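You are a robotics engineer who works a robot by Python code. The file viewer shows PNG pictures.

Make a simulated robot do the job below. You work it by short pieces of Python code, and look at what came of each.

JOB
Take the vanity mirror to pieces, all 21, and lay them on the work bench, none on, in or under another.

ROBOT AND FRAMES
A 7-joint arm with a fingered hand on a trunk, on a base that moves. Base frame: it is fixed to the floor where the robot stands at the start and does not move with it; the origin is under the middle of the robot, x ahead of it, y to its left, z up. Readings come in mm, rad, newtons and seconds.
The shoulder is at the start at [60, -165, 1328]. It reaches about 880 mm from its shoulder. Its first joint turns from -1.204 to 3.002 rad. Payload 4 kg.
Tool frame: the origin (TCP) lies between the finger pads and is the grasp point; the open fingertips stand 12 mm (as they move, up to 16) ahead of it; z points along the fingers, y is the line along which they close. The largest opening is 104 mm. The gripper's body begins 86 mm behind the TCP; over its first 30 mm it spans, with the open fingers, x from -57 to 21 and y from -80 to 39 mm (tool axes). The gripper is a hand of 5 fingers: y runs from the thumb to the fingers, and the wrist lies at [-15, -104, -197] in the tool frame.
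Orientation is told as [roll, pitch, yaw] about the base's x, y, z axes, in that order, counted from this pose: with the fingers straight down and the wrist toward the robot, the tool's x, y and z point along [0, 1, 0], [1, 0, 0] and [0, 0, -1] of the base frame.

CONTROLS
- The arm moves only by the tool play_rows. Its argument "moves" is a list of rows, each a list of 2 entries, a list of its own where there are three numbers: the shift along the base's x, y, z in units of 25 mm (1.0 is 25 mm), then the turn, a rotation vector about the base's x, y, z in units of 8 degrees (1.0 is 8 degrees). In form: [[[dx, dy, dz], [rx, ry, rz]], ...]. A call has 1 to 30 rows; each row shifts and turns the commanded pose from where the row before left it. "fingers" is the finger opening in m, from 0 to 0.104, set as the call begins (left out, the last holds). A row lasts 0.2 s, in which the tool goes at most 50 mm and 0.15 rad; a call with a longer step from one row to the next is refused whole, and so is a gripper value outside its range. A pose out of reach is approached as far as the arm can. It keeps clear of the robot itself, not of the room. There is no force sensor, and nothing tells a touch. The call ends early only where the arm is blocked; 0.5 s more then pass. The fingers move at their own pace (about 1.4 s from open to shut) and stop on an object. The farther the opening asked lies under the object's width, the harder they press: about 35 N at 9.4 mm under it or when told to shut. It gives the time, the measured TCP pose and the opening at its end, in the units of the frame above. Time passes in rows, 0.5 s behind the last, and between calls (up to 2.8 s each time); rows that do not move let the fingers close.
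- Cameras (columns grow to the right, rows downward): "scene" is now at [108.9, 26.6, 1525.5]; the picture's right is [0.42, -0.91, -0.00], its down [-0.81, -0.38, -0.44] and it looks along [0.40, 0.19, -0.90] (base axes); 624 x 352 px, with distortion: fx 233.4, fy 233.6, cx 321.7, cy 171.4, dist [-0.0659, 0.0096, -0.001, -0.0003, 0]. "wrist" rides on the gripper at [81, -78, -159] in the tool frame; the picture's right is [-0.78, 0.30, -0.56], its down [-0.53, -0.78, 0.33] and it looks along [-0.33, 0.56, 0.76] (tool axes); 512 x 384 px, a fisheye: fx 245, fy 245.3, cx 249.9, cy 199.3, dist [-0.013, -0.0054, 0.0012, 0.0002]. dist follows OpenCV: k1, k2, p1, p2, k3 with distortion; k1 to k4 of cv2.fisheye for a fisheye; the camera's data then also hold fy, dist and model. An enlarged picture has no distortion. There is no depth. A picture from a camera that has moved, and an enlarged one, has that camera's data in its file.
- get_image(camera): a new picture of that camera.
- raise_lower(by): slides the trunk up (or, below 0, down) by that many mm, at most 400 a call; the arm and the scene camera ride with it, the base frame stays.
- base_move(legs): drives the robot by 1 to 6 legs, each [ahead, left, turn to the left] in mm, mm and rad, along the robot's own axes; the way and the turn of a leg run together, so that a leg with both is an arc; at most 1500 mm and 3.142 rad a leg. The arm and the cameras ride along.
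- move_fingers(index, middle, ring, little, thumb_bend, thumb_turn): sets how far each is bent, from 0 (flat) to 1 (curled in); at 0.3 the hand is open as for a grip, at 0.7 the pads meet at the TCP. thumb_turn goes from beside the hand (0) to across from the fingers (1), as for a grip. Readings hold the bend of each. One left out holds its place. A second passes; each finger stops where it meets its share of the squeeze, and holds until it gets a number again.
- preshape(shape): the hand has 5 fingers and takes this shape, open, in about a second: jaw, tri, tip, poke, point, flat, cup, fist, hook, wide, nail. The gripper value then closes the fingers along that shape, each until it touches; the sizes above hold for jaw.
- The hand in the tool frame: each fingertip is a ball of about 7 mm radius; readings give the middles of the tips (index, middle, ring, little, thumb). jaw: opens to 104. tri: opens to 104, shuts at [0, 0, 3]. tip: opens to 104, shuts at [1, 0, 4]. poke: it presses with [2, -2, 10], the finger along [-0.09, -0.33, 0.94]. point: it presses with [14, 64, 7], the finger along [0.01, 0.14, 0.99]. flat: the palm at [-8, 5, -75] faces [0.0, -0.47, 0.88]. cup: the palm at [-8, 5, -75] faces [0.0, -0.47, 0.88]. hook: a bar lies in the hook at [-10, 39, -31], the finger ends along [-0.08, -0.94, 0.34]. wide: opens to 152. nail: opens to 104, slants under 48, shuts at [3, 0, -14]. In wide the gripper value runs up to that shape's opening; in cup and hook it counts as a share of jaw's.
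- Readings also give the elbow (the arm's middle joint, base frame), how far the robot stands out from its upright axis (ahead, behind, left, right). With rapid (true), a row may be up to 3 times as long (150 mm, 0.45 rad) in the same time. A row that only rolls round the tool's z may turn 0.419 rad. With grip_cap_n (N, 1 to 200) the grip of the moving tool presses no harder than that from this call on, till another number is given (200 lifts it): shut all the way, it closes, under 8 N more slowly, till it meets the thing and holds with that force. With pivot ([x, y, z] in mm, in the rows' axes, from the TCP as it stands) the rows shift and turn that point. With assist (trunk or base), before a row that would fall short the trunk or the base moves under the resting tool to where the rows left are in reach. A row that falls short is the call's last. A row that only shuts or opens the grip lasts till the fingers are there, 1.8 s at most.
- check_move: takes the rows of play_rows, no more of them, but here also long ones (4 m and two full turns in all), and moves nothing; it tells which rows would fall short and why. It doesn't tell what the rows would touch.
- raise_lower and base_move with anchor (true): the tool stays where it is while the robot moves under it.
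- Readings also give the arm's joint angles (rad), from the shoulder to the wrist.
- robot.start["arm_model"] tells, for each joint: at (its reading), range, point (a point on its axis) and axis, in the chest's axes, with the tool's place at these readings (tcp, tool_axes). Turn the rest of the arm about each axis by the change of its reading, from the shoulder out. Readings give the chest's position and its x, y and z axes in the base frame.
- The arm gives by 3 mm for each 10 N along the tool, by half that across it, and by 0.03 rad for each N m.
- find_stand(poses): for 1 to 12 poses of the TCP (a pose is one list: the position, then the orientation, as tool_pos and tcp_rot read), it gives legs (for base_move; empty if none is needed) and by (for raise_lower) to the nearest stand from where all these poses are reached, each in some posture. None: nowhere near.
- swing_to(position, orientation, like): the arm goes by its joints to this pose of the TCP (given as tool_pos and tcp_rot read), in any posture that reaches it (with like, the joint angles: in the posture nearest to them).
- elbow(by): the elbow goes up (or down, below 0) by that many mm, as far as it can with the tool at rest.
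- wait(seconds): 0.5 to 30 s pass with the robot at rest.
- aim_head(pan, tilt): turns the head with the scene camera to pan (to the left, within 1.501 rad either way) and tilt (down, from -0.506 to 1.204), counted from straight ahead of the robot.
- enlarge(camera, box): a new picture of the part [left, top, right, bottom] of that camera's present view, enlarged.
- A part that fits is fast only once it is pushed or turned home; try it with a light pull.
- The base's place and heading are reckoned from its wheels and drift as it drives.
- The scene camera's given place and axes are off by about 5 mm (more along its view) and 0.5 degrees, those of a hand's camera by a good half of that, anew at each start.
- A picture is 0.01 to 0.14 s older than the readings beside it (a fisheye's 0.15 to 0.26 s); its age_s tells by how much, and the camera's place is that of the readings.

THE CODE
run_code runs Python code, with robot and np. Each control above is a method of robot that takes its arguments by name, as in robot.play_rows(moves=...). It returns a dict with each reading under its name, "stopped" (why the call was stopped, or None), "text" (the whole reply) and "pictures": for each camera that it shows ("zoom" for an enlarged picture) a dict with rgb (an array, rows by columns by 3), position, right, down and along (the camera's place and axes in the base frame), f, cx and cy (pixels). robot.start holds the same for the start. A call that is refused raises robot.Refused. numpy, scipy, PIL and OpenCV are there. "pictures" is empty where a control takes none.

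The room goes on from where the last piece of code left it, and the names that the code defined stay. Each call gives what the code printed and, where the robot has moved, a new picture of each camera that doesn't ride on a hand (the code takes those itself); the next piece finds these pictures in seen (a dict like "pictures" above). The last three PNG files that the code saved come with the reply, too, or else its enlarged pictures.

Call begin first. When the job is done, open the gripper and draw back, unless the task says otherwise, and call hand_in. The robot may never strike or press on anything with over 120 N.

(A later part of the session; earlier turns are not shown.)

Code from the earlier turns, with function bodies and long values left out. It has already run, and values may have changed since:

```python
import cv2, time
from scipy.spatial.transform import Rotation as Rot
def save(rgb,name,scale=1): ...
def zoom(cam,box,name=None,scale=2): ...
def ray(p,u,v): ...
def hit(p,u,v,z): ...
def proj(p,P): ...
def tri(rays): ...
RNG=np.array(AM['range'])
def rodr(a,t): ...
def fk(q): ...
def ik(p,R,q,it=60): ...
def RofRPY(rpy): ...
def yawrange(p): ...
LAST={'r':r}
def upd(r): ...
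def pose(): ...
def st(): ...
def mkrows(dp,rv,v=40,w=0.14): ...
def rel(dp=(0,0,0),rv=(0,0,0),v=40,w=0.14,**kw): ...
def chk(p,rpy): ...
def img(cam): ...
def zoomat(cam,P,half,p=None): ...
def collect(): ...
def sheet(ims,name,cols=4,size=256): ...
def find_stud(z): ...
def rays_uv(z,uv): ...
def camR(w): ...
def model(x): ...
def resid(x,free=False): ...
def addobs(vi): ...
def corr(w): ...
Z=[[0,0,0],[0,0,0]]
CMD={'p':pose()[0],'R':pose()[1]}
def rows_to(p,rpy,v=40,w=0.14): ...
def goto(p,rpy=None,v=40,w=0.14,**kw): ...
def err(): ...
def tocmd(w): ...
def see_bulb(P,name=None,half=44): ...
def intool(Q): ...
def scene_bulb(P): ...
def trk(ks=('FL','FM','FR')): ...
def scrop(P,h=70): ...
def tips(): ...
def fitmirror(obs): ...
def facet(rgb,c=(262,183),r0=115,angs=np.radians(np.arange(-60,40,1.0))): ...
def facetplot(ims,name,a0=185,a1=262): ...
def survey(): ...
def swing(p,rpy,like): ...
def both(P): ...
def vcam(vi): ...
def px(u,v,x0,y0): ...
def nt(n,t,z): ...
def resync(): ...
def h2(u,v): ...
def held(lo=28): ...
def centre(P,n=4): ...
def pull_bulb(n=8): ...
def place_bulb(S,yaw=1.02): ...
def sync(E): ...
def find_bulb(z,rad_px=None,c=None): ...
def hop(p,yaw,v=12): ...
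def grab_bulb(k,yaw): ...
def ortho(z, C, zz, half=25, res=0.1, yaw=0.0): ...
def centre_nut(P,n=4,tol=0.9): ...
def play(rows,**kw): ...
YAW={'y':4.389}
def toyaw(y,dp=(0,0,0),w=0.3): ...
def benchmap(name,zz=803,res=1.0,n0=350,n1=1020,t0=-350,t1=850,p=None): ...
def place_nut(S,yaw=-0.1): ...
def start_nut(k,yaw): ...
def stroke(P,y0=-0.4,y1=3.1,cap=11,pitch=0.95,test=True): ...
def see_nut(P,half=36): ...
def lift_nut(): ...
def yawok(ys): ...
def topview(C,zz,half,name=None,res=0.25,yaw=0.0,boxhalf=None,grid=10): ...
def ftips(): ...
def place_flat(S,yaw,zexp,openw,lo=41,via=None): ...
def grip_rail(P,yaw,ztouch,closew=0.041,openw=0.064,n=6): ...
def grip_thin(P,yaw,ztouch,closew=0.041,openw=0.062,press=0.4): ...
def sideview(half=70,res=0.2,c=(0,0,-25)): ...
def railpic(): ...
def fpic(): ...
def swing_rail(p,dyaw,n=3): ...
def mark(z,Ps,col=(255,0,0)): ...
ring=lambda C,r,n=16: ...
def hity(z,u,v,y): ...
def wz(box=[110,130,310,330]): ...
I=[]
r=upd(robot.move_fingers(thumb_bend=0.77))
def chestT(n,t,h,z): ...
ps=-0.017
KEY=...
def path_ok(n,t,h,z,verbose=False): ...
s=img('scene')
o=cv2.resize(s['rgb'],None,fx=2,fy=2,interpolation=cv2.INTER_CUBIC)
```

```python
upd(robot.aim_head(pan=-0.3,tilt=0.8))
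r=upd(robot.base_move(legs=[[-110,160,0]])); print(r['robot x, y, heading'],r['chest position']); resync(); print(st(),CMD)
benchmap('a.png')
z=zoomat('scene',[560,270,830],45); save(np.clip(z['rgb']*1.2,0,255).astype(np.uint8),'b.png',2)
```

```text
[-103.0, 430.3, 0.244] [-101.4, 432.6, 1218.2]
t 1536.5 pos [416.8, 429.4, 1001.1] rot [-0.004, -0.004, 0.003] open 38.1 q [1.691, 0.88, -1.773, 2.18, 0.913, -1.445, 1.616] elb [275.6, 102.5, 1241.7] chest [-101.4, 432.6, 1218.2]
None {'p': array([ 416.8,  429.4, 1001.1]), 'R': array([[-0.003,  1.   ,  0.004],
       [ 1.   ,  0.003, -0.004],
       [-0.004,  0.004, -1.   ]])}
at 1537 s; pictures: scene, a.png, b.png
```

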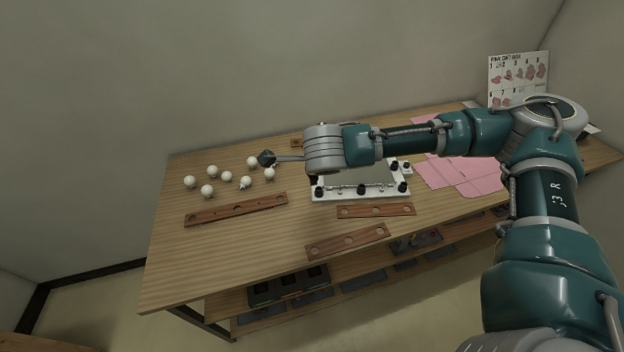

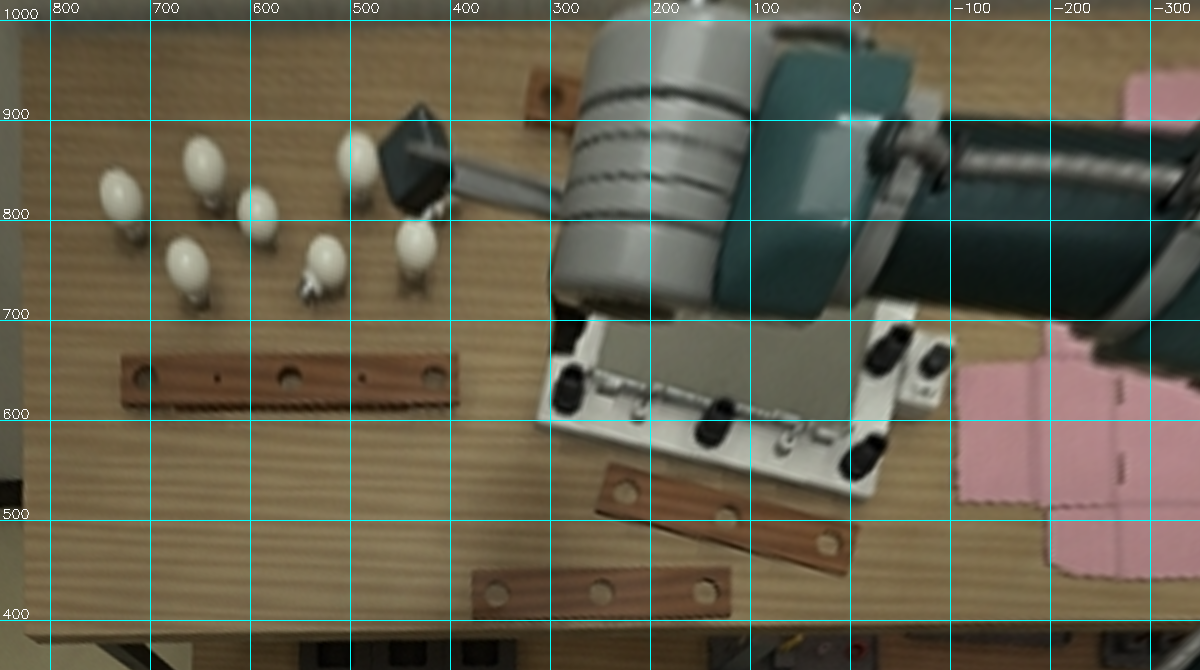

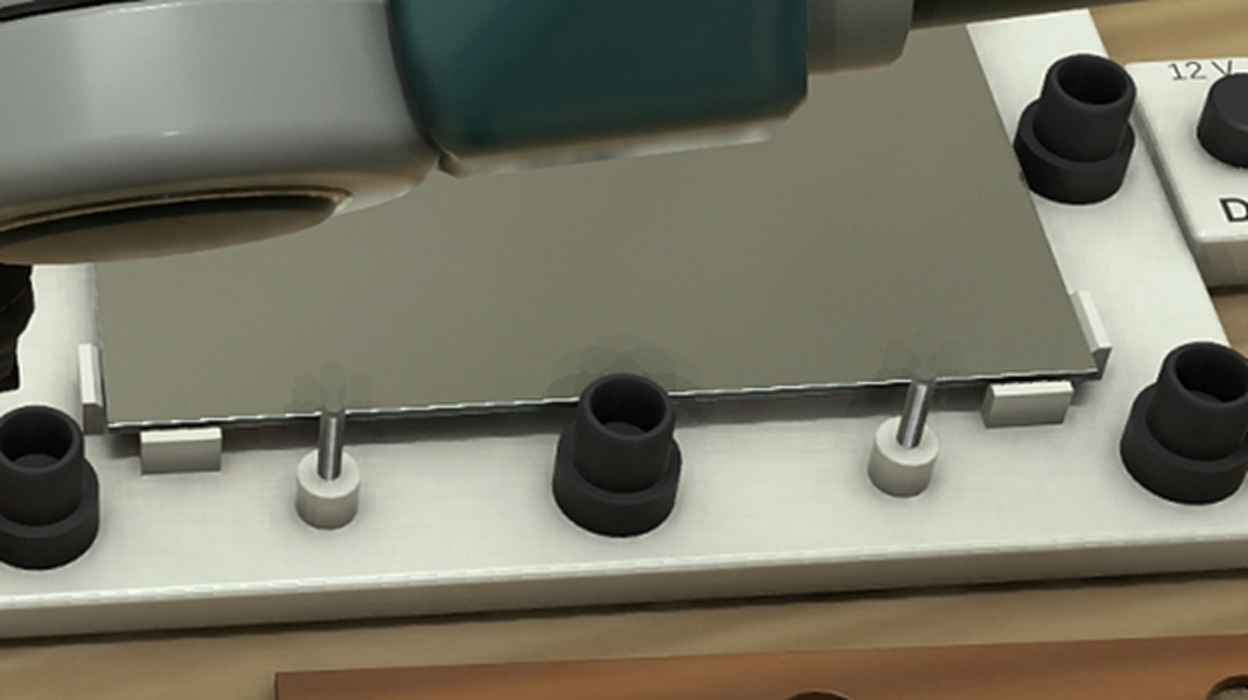

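```python
TH={'p':np.array([-1.6,7.8,-3.2])}
def Rt(tau,yaw=-0.017): return RofRPY([0,-np.radians(tau),yaw])
def go_tip(P,tau,yaw=-0.017,v=10,w=0.05,**kw):
    R=Rt(tau,yaw); return goto(np.array(P,float)-R@TH['p'],R,v=v,w=w,**kw)
def tipw(meas=False):
    p,R=pose() if meas else (CMD['p'],CMD['R']); return p+R@TH['p']
go_tip([500,330,940],30,v=20,w=0.08); E=[err()]
go_tip([515,314,875],38,v=12); E.append(err()); print(E,st()); sync(E[1:])
w=img('wrist'); save(w['rgb'],'a.png',2)
z1=zoomat('wrist',[545,310,830],70); save(np.clip(z1['rgb']*1.2,0,255).astype(np.uint8),'b.png',2); z1=tocmd(corr(z1))
print(LAST['r']['fingertips'],tipw())
```

```text
t 1540.8 pos [510.8, 315.0, 868.0] rot [0.001, -0.663, -0.017] open 38.4 q [1.244, 1.026, -2.035, 1.939, -0.393, -1.26, 2.124] elb [233.7, 54.6, 1147.4] chest [-101.3, 431.2, 1220.2]
[array([ 0.627, -0.987,  0.471, -3.427,  2.65 ,  2.004]), array([-0.051, -0.671,  0.324,  0.792,  0.212,  0.616])] None
[[6.1, 58.2, 3.3], [-10.9, 59.9, 3.6], [-27.8, 59.0, 0.2], [-43.1, 56.9, -19.3], [7.6, 5.0, -3.1]] [514.951 313.326 875.322]
at 1541 s; pictures: scene, a.png, b.png
```

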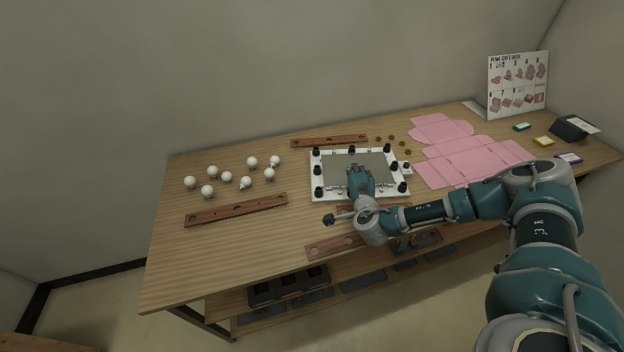

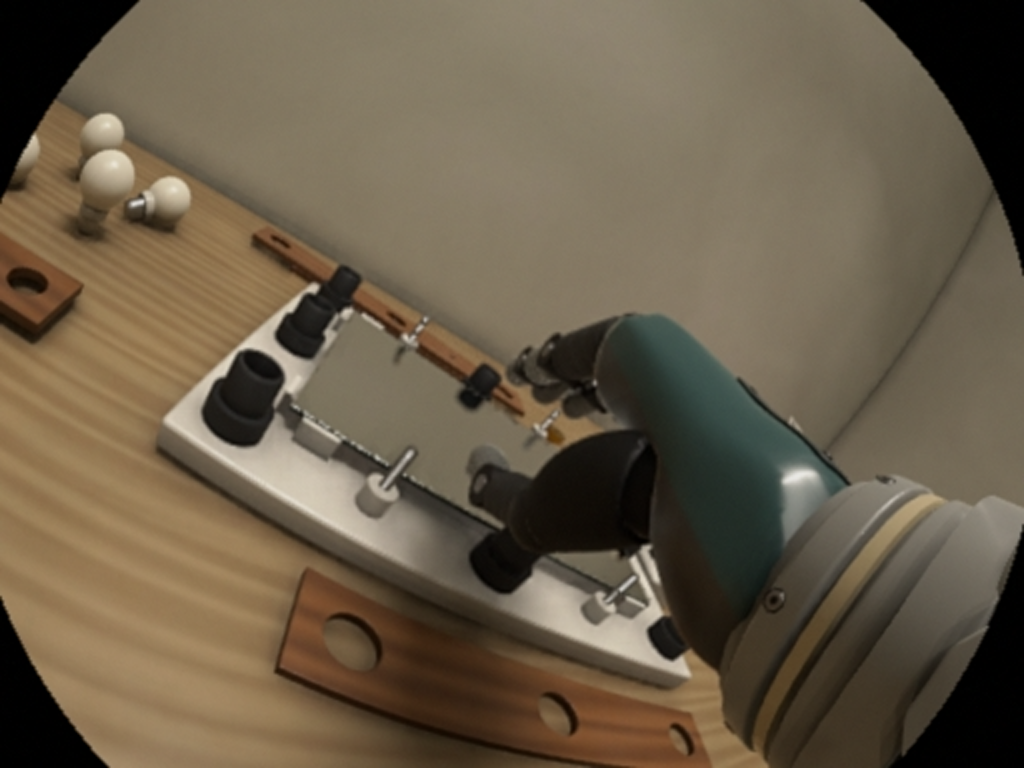

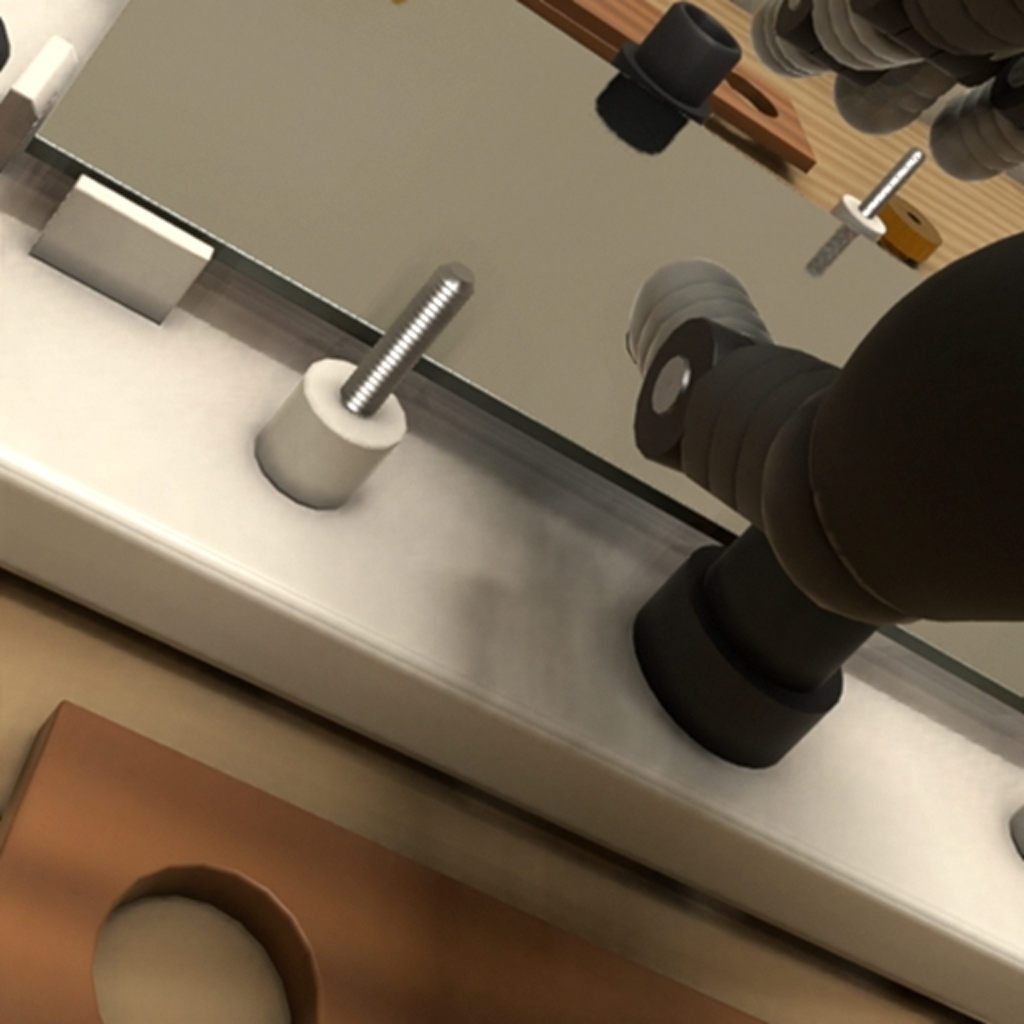

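```python
print(hit(z1,455/2,278/2,857), [hit(z1,u/2,v/2,831.3) for u,v in [(36,136),(300,285),(500,401),(735,535)]])
TH['p']=np.array(LAST['r']['fingertips'][4]); go_tip([512,313,842],38,v=6); print(err(),LAST['r']['fingertips'][4],LAST['r']['bend'])
z2=zoomat('wrist',[545,320,830],60); save(np.clip(z2['rgb']*1.3,0,255).astype(np.uint8),'b.png',2); z2=tocmd(corr(z2))
```

```text
[523.36 346.49 857.  ] [array([546.729, 398.049, 831.3  ]), array([546.585, 356.981, 831.3  ]), array([545.671, 321.96 , 831.3  ]), array([545.088, 275.89 , 831.3  ])]
[ 1.46   0.464 -1.179 -0.784  0.238 -0.616] [7.6, 5.0, -3.1] [0.3, 0.3, 0.3, 0.31, 0.79, 0.98]
at 1542 s; pictures: scene, b.png
```

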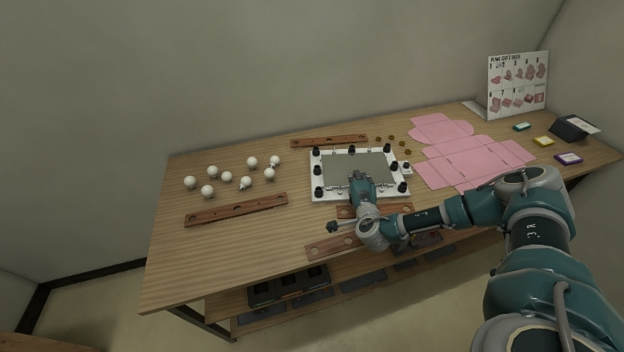

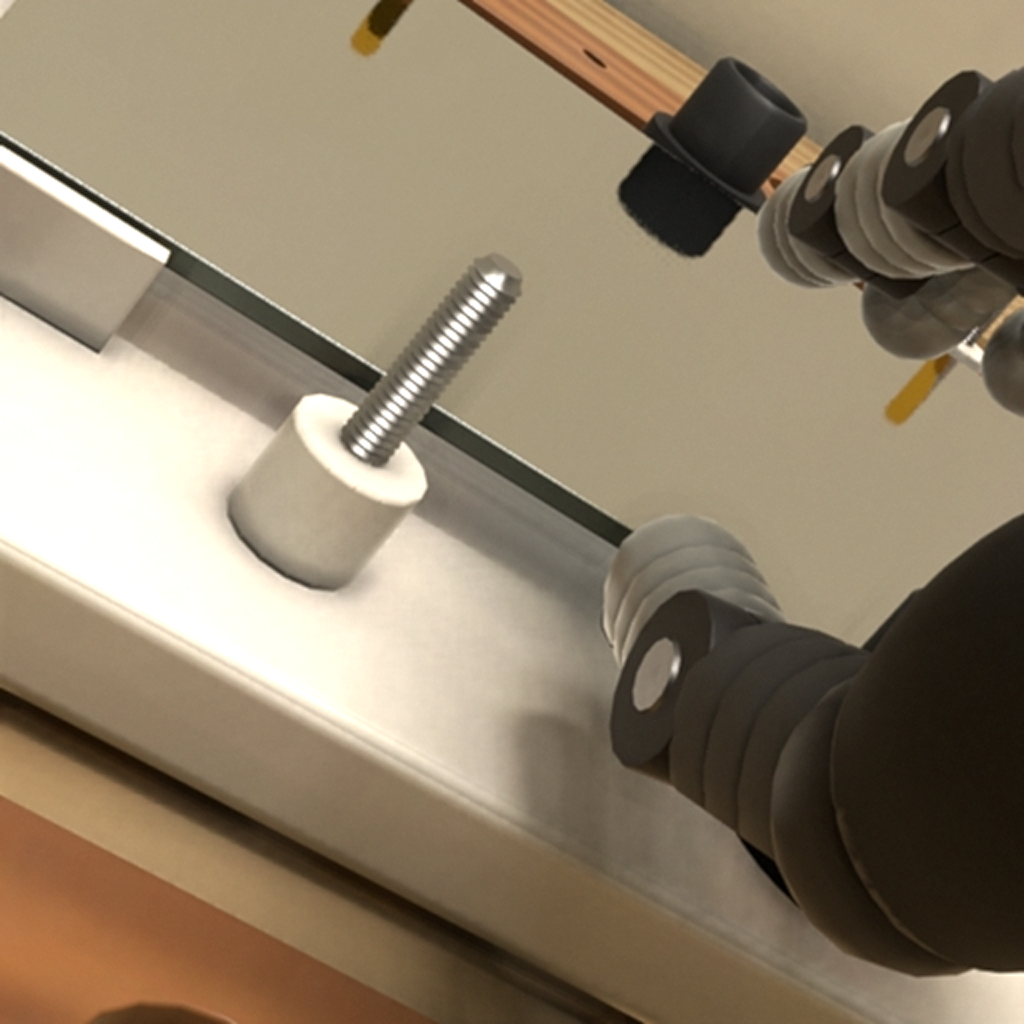

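```python
def T2(a,b): return tri([ray(z1,a[0]/2,a[1]/2),ray(z2,b[0]/2,b[1]/2)])
print('stud',T2((456,273),(497,268)),'stop top',T2((208,262),(165,263)),'stop bot',T2((162,323),(99,352)))
def hitx(z,u,v,x):
    o,d=ray(z,u/2,v/2); return o+d*(x-o[0])/d[0]
for x in (543,546,549,552):
    print(x,'z1',hitx(z1,500,401,x),hitx(z1,494,413,x),'z2',hitx(z2,500,447,x),hitx(z2,490,464,x))
o=np.clip(z2['rgb']*1.3,0,255).astype(np.uint8).copy(); o=cv2.resize(o,None,fx=2,fy=2)
for tp,col in (([7.6,5,-3.1],(255,0,0)),([-1.6,7.8,-3.2],(0,255,0))):
    P=CMD['p']+CMD['R']@np.array(tp); u,v=proj(z2,P)[0]*2; rr=7*z2['f']*2/np.linalg.norm(P-z2['position']); cv2.circle(o,(int(u),int(v)),int(rr),col,2)
for f in LAST['r']['fingertips'][:3]:
    P=CMD['p']+CMD['R']@np.array(f); u,v=proj(z2,P)[0]*2; rr=7*z2['f']*2/np.linalg.norm(P-z2['position']); cv2.circle(o,(int(u),int(v)),int(rr),(0,0,255),2)
save(o,'a.png')
```

```text
stud (array([528.605, 344.604, 855.094]), [0.6, 0.6]) stop top (array([540.061, 369.954, 831.403]), [0.5, 0.5]) stop bot (array([544.134, 369.524, 816.586]), [0.4, 0.4])
543 z1 [543.    323.007 832.885] [543.    322.493 830.603] z2 [543.    327.241 832.609] [543.    326.885 830.178]
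546 z1 [546.    321.831 831.105] [546.    321.309 828.787] z2 [546.    326.29  831.313] [546.    325.929 828.845]
549 z1 [549.    320.655 829.324] [549.    320.126 826.971] z2 [549.    325.34  830.017] [549.    324.973 827.513]
552 z1 [552.    319.479 827.544] [552.    318.942 825.155] z2 [552.    324.389 828.722] [552.    324.017 826.18 ]
at 1542 s; pictures: a.png
```

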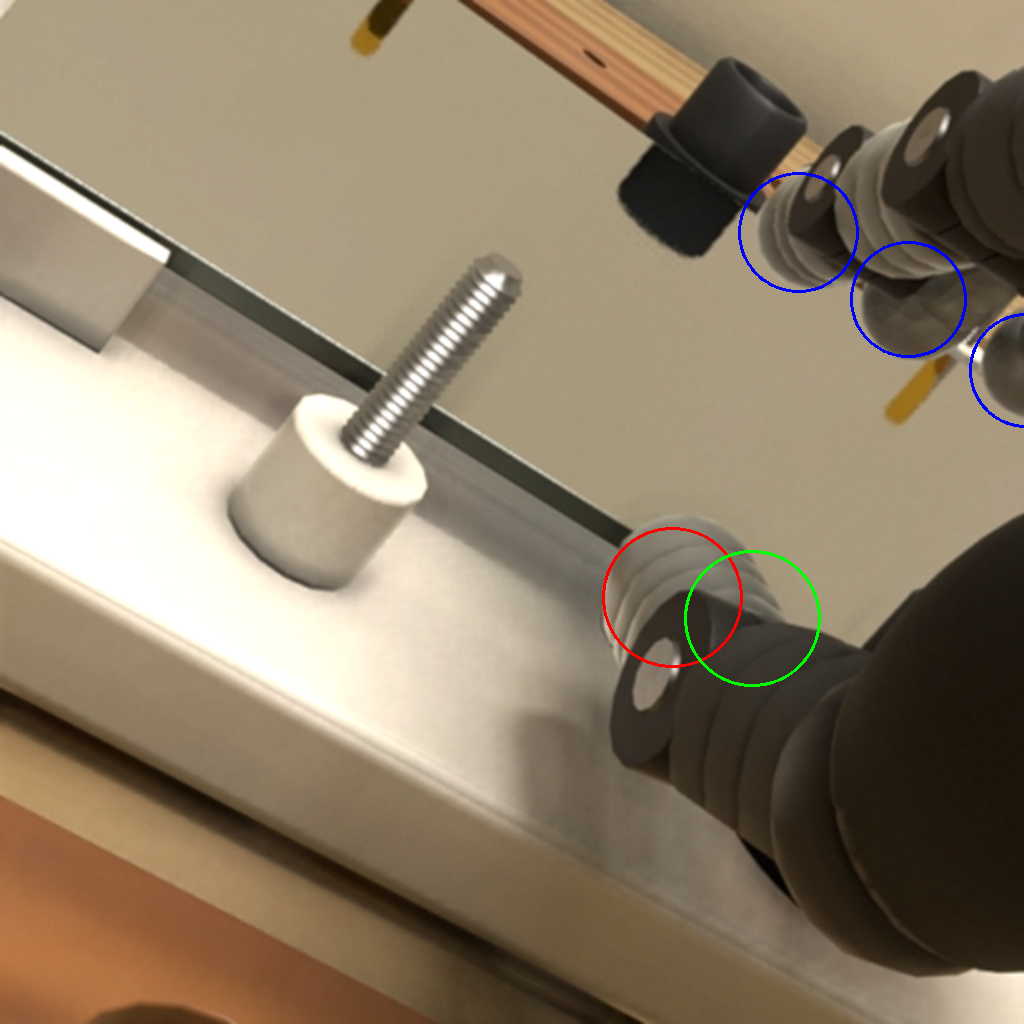

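```python
r=upd(robot.move_fingers(index=0.15,middle=0.15,ring=0.15,little=0.15)); print(r['fingertips'])
def gz(box=[160,170,300,310],g=1.4): return np.clip(zoom('wrist',box)['rgb']*g,0,255).astype(np.uint8)
go_tip([528,310,836],25,v=4,w=0.04); E=[err()]; go_tip([530,310,829],25,v=2); E.append(err()); print(E,LAST['r']['fingertips'])
I=[gz()]
for i in range(6):
    rel([0,0,-1.2]); e=err(); print(np.round(tipw(),1),e,LAST['r']['fingertips'][4]); 
    if i>=1: I.append(gz())
    if e[2]-np.mean(E,0)[2]>2.6: break
sheet(I,'a.png',3,420)
```

```text
[[8.2, 70.3, -2.7], [-11.2, 82.1, -2.0], [-30.3, 80.2, -8.4], [-48.7, 67.5, -27.1], [7.7, 3.9, -1.5]]
[array([ 0.25 ,  1.844, -0.277, -0.887,  1.346,  3.578]), array([ 1.75 ,  2.044,  2.223,  3.565, -3.723,  4.697])] [[7.8, 80.6, -7.3], [-11.0, 85.3, -2.8], [-30.3, 80.2, -8.4], [-48.7, 67.5, -27.1], [4.9, -1.5, -1.4]]
[530.  310.  827.8] [ 1.25   0.744 -1.677 -1.807  0.36   2.155] [8.3, 10.2, -6.4]
[530.  310.  826.6] [ 0.95  -0.056  0.223 -0.932 -1.653  2.577] [-2.3, 4.2, -4.9]
[530.  310.  825.4] [ 1.55   2.244  1.823 -0.057 -3.667  3.   ] [-2.7, 3.4, -1.7]
[530.  310.  824.2] [-0.05  -0.056  3.823 -0.088 -5.667  3.   ] [-3.1, 5.4, -1.8]
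at 1549 s; pictures: scene, a.png
```

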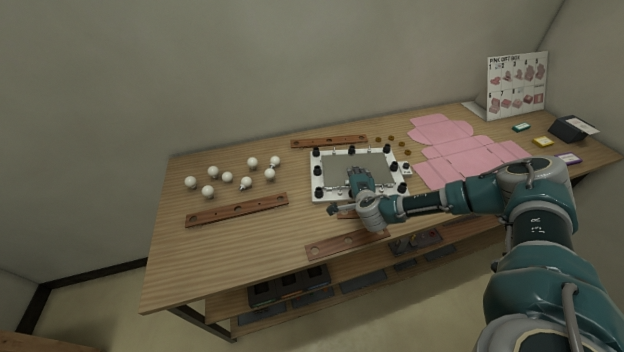

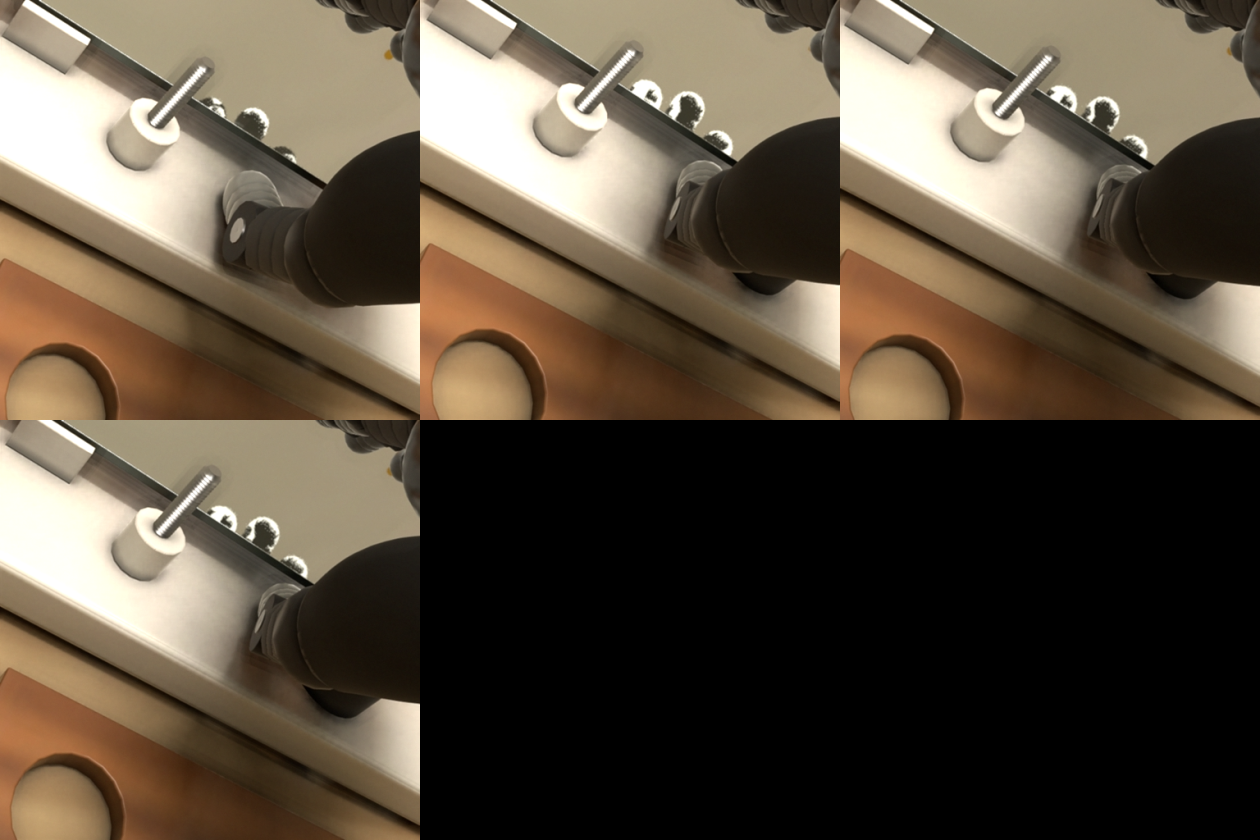

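```python
rel([-5,0,12],v=3); I=[]
for i in range(8):
    play([Z]); print(LAST['r']['time_s'],LAST['r']['fingertips'][4],LAST['r']['bend'],LAST['r']['fingertips'][0]); 
    if i<6: I.append(gz())
sheet(I,'a.png',3,420)
```

```text
1551.4 [8.2, -9.2, 2.6] [0.14, 0.15, 0.15, 0.16, 0.78, 0.97] [7.8, 80.6, -7.3]
1552.1 [0.9, -11.0, 1.3] [0.14, 0.15, 0.15, 0.16, 0.35, 1.0] [7.8, 80.6, -7.3]
1552.7 [0.3, -10.9, 0.7] [0.14, 0.15, 0.15, 0.16, 0.38, 1.0] [7.8, 80.6, -7.3]
1553.1 [0.3, -10.9, 0.7] [0.14, 0.15, 0.15, 0.16, 0.41, 1.0] [7.8, 80.6, -7.3]
1553.5 [-1.1, -12.3, -0.3] [0.14, 0.15, 0.15, 0.16, 0.46, 1.0] [7.8, 80.6, -7.3]
1553.8 [-0.9, -12.7, 0.1] [0.14, 0.15, 0.15, 0.16, 0.48, 1.0] [7.8, 80.6, -7.3]
1554.3 [-0.9, -13.8, -0.8] [0.14, 0.15, 0.15, 0.16, 0.6, 1.0] [7.8, 80.6, -7.3]
1555.0 [-0.7, -16.9, -2.6] [0.14, 0.15, 0.15, 0.16, 0.54, 1.0] [7.8, 80.6, -7.3]
at 1555 s; pictures: scene, a.png
```

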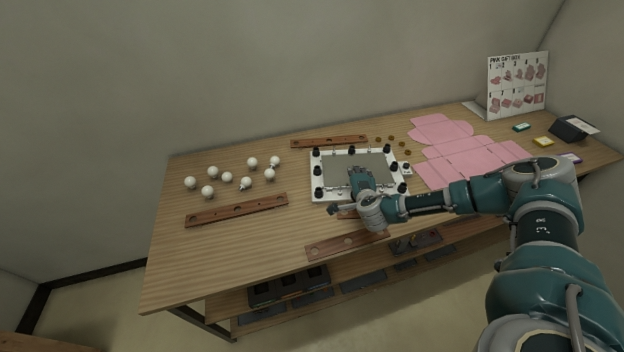

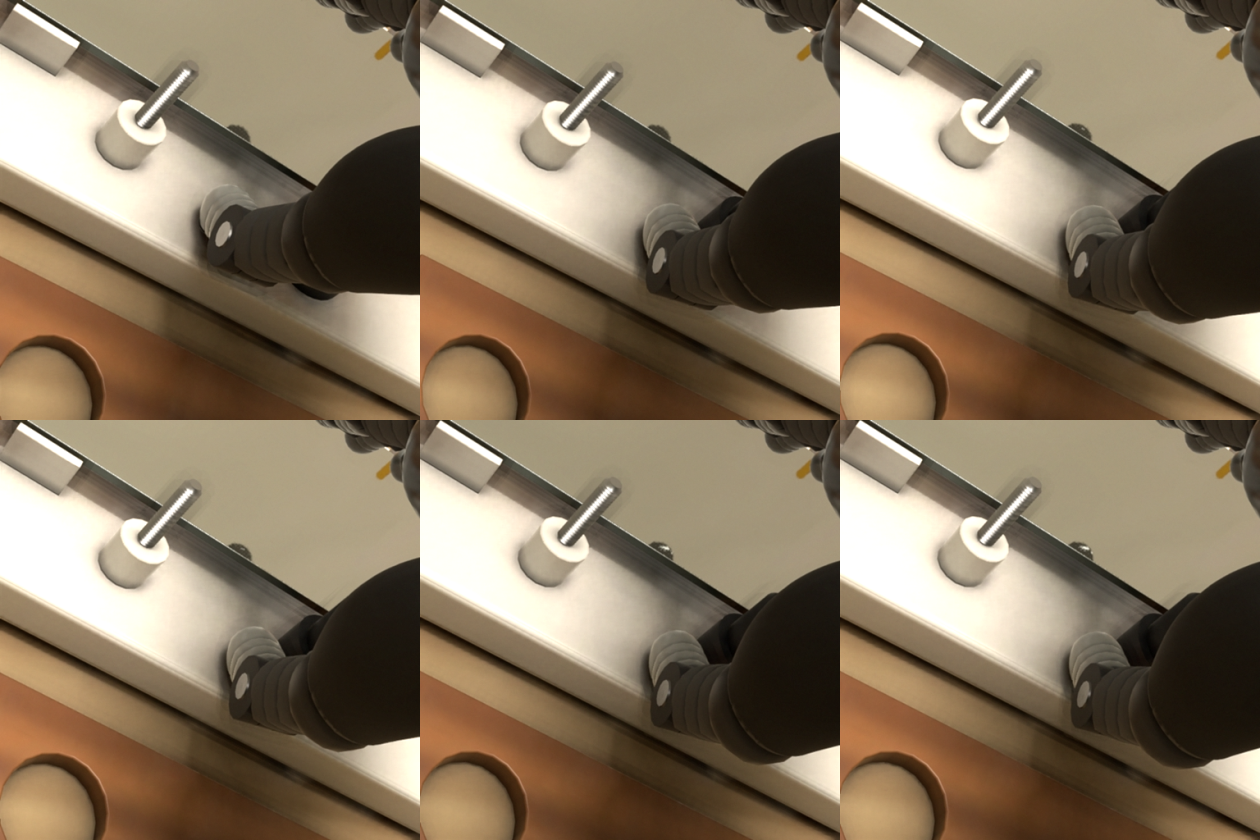

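```python
rel([-10,0,45],v=12)
for i in range(3):
    play([Z]); print(LAST['r']['time_s'],LAST['r']['fingertips'][4],LAST['r']['bend'])
upd(robot.preshape(shape='jaw')); play([Z]*8,fingers=0.022,grip_cap_n=200)
for i in range(4):
    play([Z]); print(LAST['r']['time_s'],LAST['r']['opening'],LAST['r']['fingertips'],LAST['r']['bend'])
I=[gz()]
upd(robot.preshape(shape='nail')); 
for w_ in (0.045,0.03,0.02):
    play([Z]*6,fingers=w_); print(w_,LAST['r']['opening'],LAST['r']['fingertips'],LAST['r']['bend']); I.append(gz())
sheet(I,'a.png',2,512)
```

```text
1556.6 [1.5, -21.5, -2.1] [0.14, 0.15, 0.15, 0.16, 0.5, 1.0]
1556.9 [1.5, -21.5, -2.1] [0.14, 0.15, 0.15, 0.16, 0.5, 1.0]
1557.2 [1.5, -21.5, -2.1] [0.14, 0.15, 0.15, 0.16, 0.5, 1.0]
1561.6 21.7 [[6.7, 18.5, 4.0], [-11.1, 17.4, 4.1], [-27.2, 18.8, -0.2], [-43.1, 21.7, -11.2], [-0.4, -19.1, 2.6]] [0.61, 0.62, 0.61, 0.61, 0.62, 1.0]
1561.9 21.7 [[6.7, 18.5, 4.0], [-11.1, 17.4, 4.1], [-27.2, 18.8, -0.2], [-43.1, 21.7, -11.2], [-0.4, -19.1, 2.6]] [0.61, 0.62, 0.61, 0.61, 0.62, 1.0]
1562.2 21.7 [[6.7, 18.5, 4.0], [-11.1, 17.4, 4.1], [-27.2, 18.8, -0.2], [-43.1, 21.7, -11.2], [-0.4, -19.1, 2.6]] [0.61, 0.62, 0.61, 0.61, 0.62, 1.0]
1562.5 21.7 [[6.7, 18.5, 4.0], [-11.1, 17.4, 4.1], [-27.2, 18.8, -0.2], [-43.1, 21.7, -11.2], [-0.4, -19.1, 2.6]] [0.61, 0.62, 0.61, 0.61, 0.62, 1.0]
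0.045 43.3 [[0.5, 29.6, -14.1], [-9.4, -3.1, -47.1], [-25.0, -6.8, -55.0], [-36.5, -7.6, -60.7], [1.1, -30.4, -14.8]] [0.62, 0.93, 0.95, 0.96, 0.4, 1.0]
0.03 29.7 [[1.8, 22.4, -13.3], [-9.4, -3.1, -47.1], [-24.8, -7.1, -56.0], [-37.2, -7.9, -61.7], [2.3, -22.2, -15.8]] [0.7, 0.93, 0.95, 0.96, 0.5, 1.0]
0.02 19.7 [[3.3, 16.9, -13.9], [-8.7, -3.6, -47.2], [-24.8, -7.1, -56.0], [-35.8, -8.3, -62.4], [2.7, -16.8, -15.4]] [0.72, 0.93, 0.95, 0.96, 0.5, 1.0]
at 1570 s; pictures: scene, a.png
```

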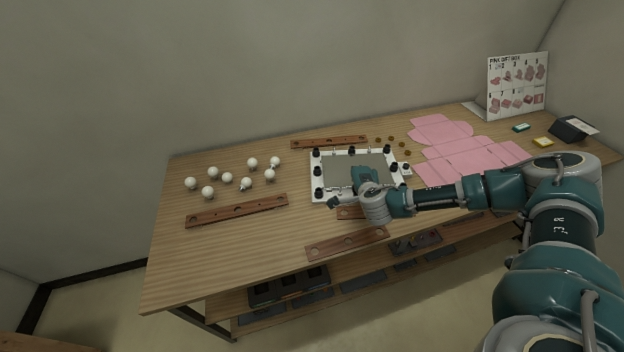

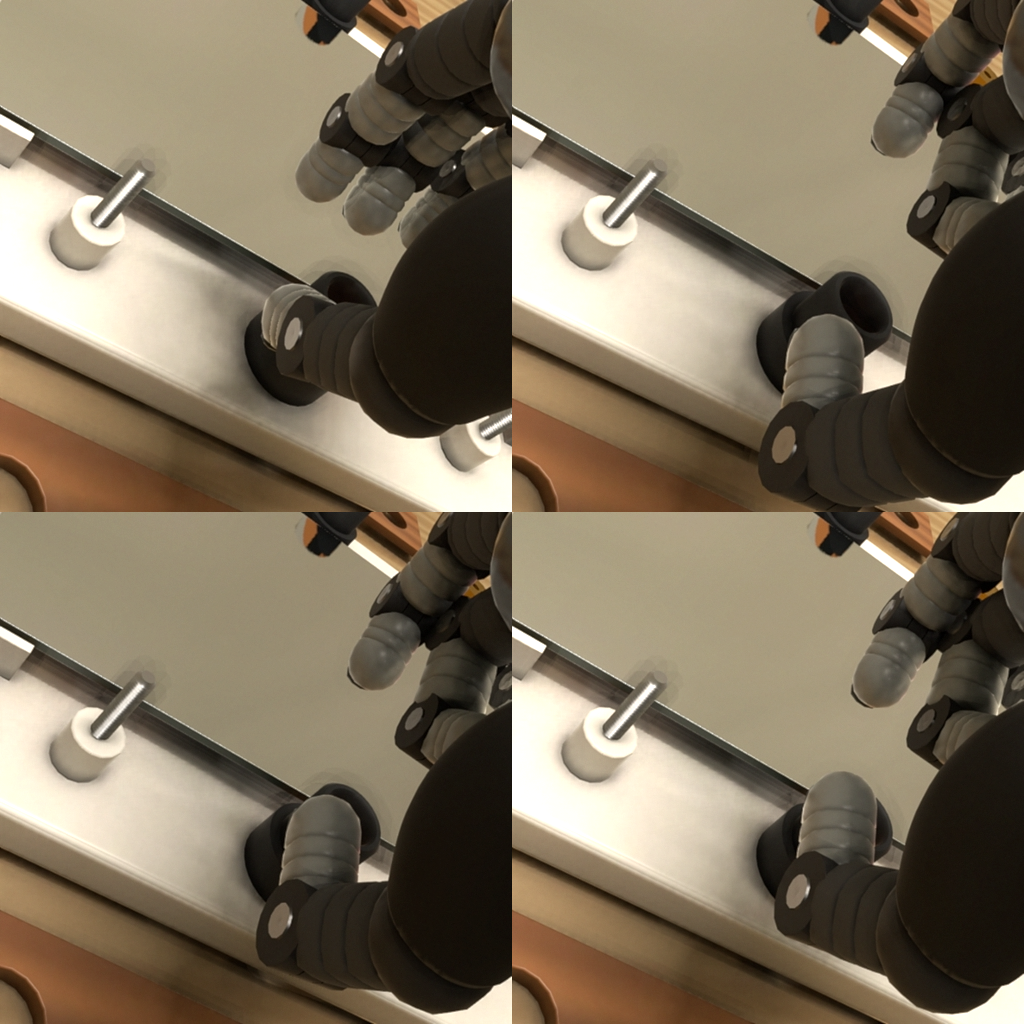

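```python
upd(robot.preshape(shape='jaw')); play([Z]*8,fingers=0.022); TH['p']=np.array([-0.3,-19.1,2.7]); print(LAST['r']['fingertips'])
def gz(box=[165,185,295,315],g=1.3): return np.clip(zoom('wrist',box)['rgb']*g,0,255).astype(np.uint8)
go_tip([520,311,860],33,v=8); E=[err()]; go_tip([526,311,840],33,v=5); E.append(err()); go_tip([528,311,832],33,v=3); E.append(err()); print(E); sync(E); go_tip([529,311,829],33,v=2)
I=[gz()]
for i in range(7):
    rel([0,0,-1.0]); e=err(); print(np.round(tipw(),1),e,LAST['r']['fingertips'][4]); I.append(gz())
    if e[2]>2.2 and tipw()[2]<826: break
sheet(I[-6:],'a.png',3,420)
```

```text
[[5.6, 17.6, 3.9], [-10.9, 18.1, 3.8], [-27.3, 18.5, 0.1], [-43.2, 20.8, -11.7], [0.0, -19.2, 3.2]]
[array([ 1.949, -0.353, -2.467,  0.03 ,  1.958,  3.   ]), array([ 0.749, -1.253, -2.167,  0.03 ,  1.958,  3.   ]), array([ 1.749, -0.753, -1.467,  0.03 ,  1.958,  3.   ])]
[529. 311. 828.] [-1.351  0.447 -0.467  0.039  1.958 -6.   ] [0.0, -19.2, 3.2]
[529. 311. 827.] [-0.651  1.047  1.233  0.039  1.958 -6.   ] [0.0, -19.2, 3.2]
[529. 311. 826.] [-0.651  0.947  2.133  1.717  1.925 -4.912] [0.0, -19.2, 3.2]
[529. 311. 825.] [ 0.049  0.147  0.833  0.923  3.94  -7.457] [-0.2, -17.2, 2.7]
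[529. 311. 824.] [-0.251  0.047  1.333  0.838 -0.058 -5.455] [-0.3, -18.5, 1.4]
[529. 311. 823.] [-0.451  0.547  3.233  0.838 -0.058 -5.455] [-0.6, -17.5, 3.0]
at 1582 s; pictures: scene, a.png
```

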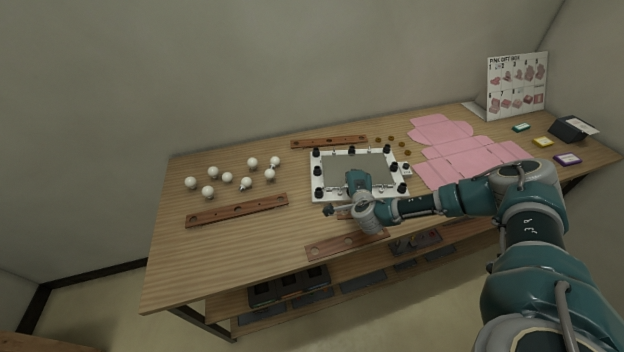

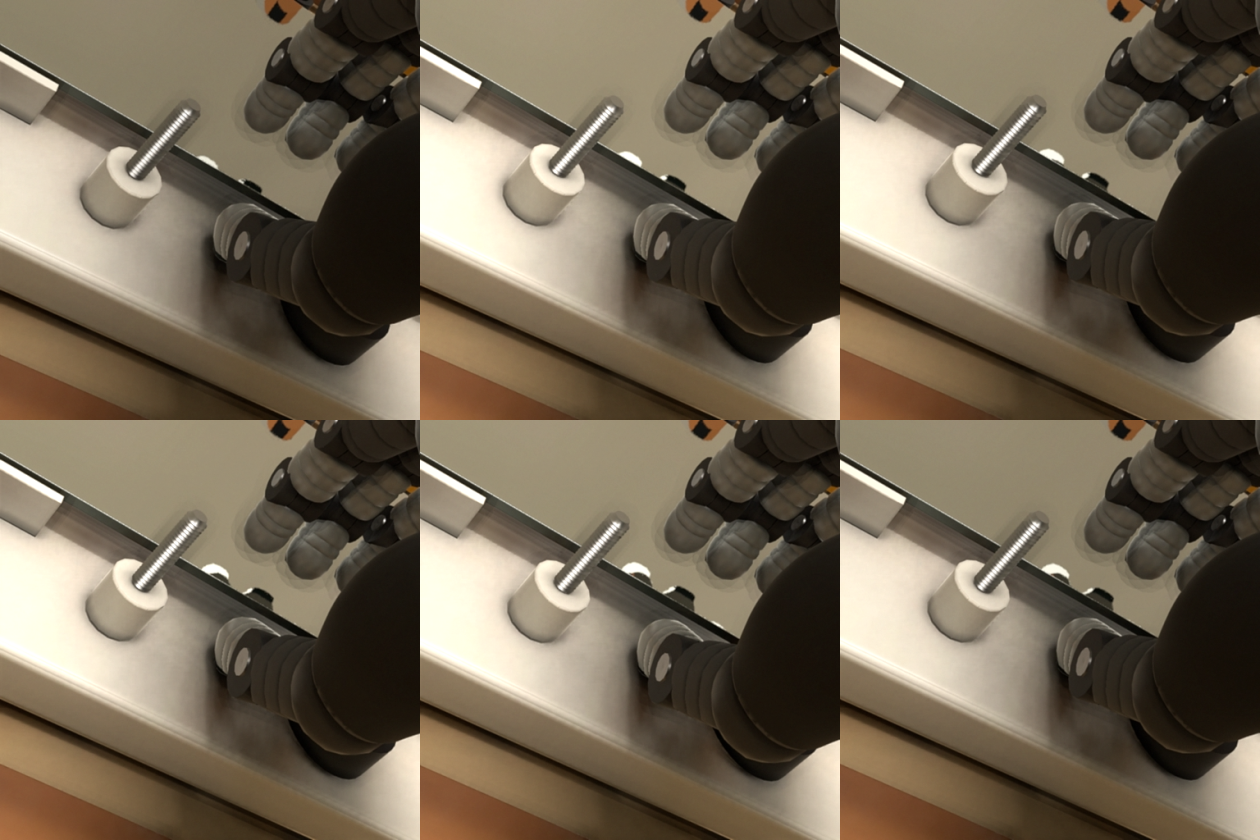

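```python
I=[]
def gz(box=[125,150,295,320],g=1.3): return np.clip(zoom('wrist',box)['rgb']*g,0,255).astype(np.uint8)
def rep(): print(np.round(tipw(),1),np.round(err(),1),LAST['r']['fingertips'][4])
go_tip([529,311,825.8],33,v=1.5); rep()
go_tip([537,311,825.6],33,v=1.5); rep(); I.append(gz())
go_tip([539.5,311,825.6],33,v=1); rep(); I.append(gz())
go_tip([541.5,311,825.6],33,v=1); rep(); I.append(gz())
go_tip([543.5,311,825.8],42,v=1,w=0.025); rep(); I.append(gz())
sheet(I,'a.png',2,600)
```

```text
[529.  311.  825.8] [ 0.8  0.8  1.5  0.8 -0.1 -5.5] [0.1, -19.8, 2.8]
[537.  311.  825.6] [-1.2  1.2  1.7  0.9  2.9 -7.5] [0.1, -19.8, 2.8]
[539.5 311.  825.6] [-0.7  0.2  1.3  0.9  2.9 -7.5] [-0.6, -18.7, 3.1]
[541.5 311.  825.6] [-2.4  0.1  1.6  2.6  2.9 -6.4] [-0.6, -18.7, 3.1]
[543.5 311.  825.8] [-1.6  0.9  2.6  3.8  4.  -7.7] [0.1, -19.8, 2.6]
at 1588 s; pictures: scene, a.png
```

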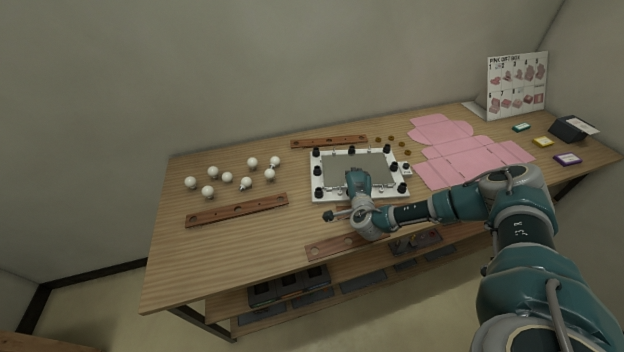

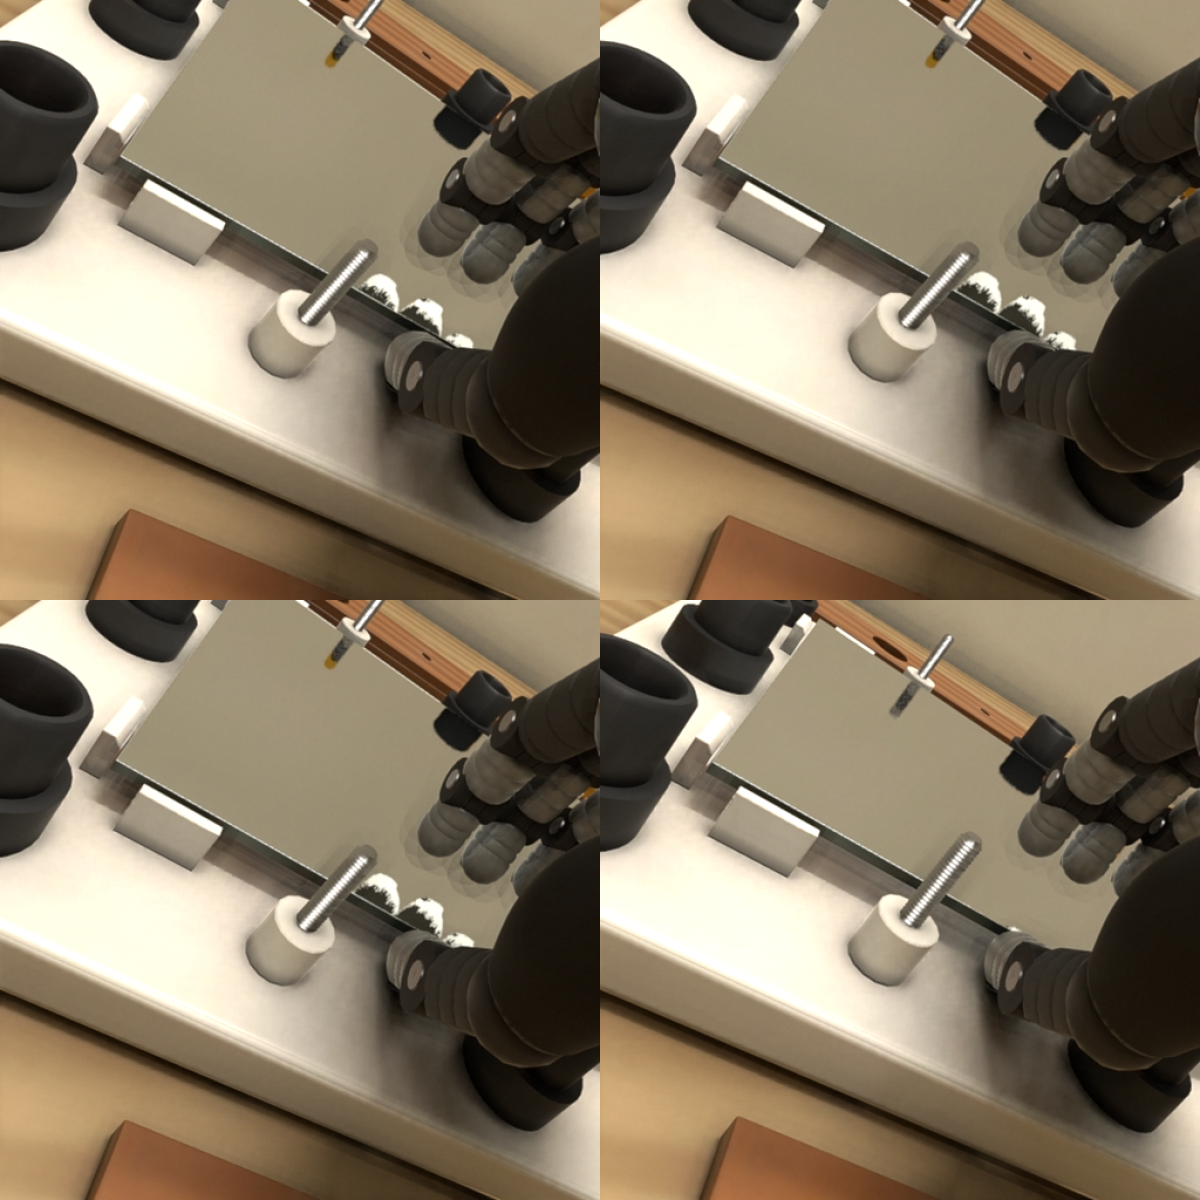

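```python
def two(g=1.3):
    a=zoomat('wrist',[545,372,829],32); b=zoom('wrist',[205,230,269,294]); return [np.clip(x['rgb']*g,0,255).astype(np.uint8) for x in(a,b)]
I=two()
go_tip([545,311,827.5],50,v=0.7,w=0.025); rep(); I+=two()
go_tip([545.5,311,831],50,v=0.7,w=0.025); rep(); I+=two()
sheet([I[0],I[2],I[4],I[1],I[3],I[5]],'a.png',3,430)
```

```text
[545.  311.  827.5] [-3.  -0.   0.8  2.   2.6  1.3] [0.1, -19.8, 2.6]
[545.5 311.  831. ] [-2.3  0.4 -2.4  2.   4.6  1.3] [0.1, -19.8, 2.6]
at 1591 s; pictures: scene, a.png
```

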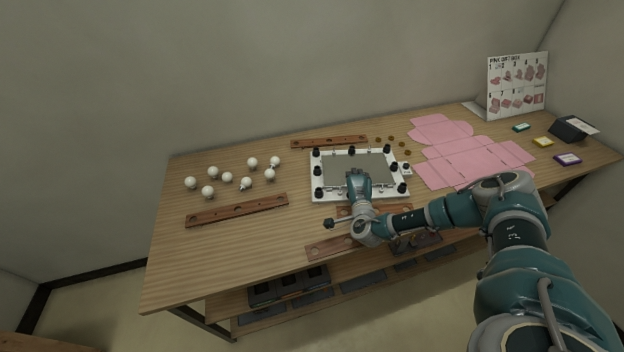

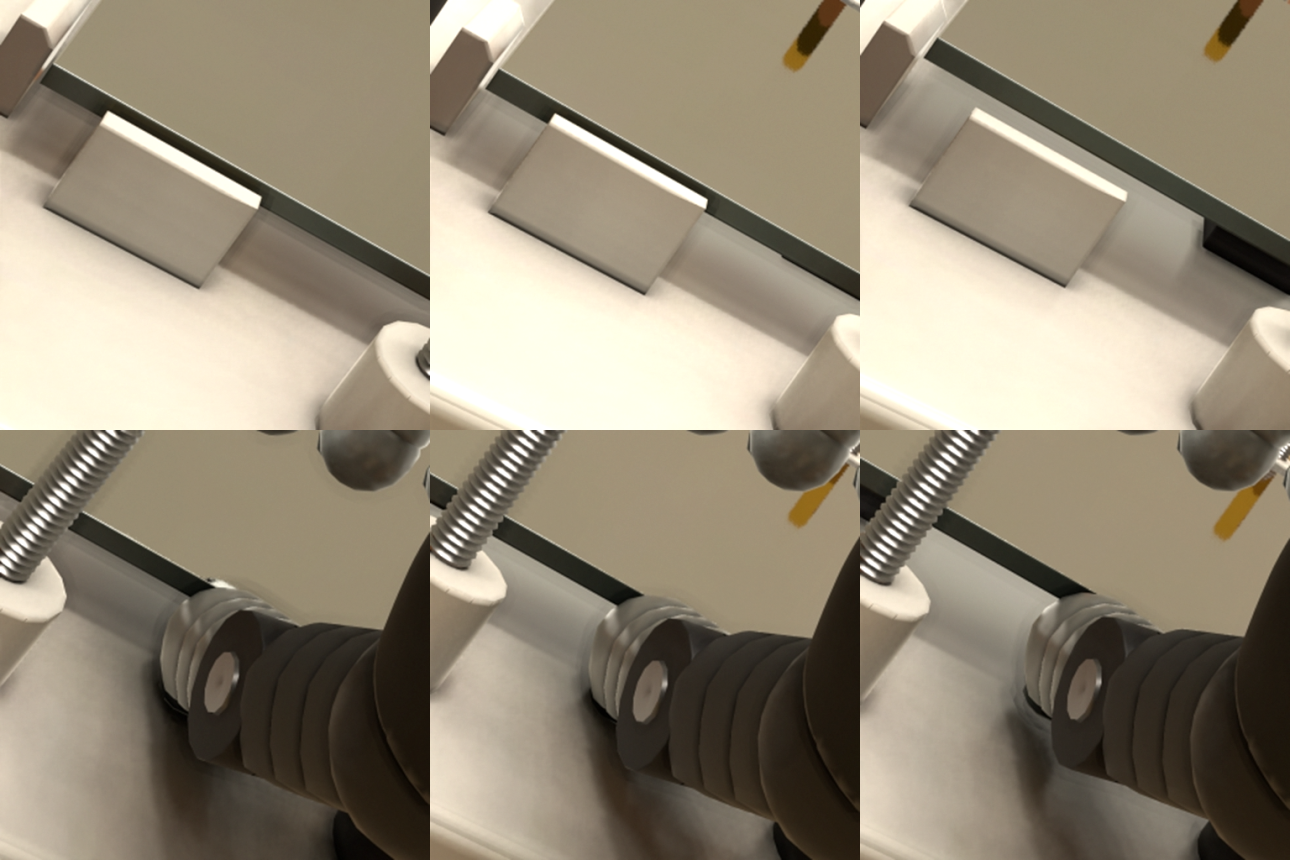

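```python
def two(g=1.3):
    a=zoom('wrist',[140,150,290,300]); b=zoom('wrist',[205,230,269,294]); return [np.clip(x['rgb']*g,0,255).astype(np.uint8) for x in(a,b)]
go_tip([546.6,311,838],54,v=1.2,w=0.025); rep(); I=two()
go_tip([548.6,311,846],59,v=1.2,w=0.025); rep(); I+=two()
go_tip([551.5,311,848],59,v=0.8,w=0.025); rep(); I+=two()
sheet([I[0],I[2],I[4],I[1],I[3],I[5]],'a.png',3,430); print(st())
```

```text
[546.6 311.  838. ] [-0.7  0.7  0.7  2.3 -0.6 -4.8] [0.1, -19.8, 2.6]
[548.6 311.  846. ] [-0.3  0.7  0.2  2.7  4.7 -4.7] [-0.1, -18.9, 3.5]
[551.5 311.  848. ] [-1.8  0.6  1.3  2.7  4.7 -4.7] [0.3, -17.9, 2.3]
t 1596.7 pos [557.2, 311.8, 867.1] rot [0.005, -1.025, -0.026] open 22.0 q [1.075, 0.876, -2.005, 1.623, -0.764, -1.435, 2.36] elb [243.8, 93.9, 1108.3] chest [-101.7, 432.0, 1225.3]
None
at 1597 s; pictures: scene, a.png
```

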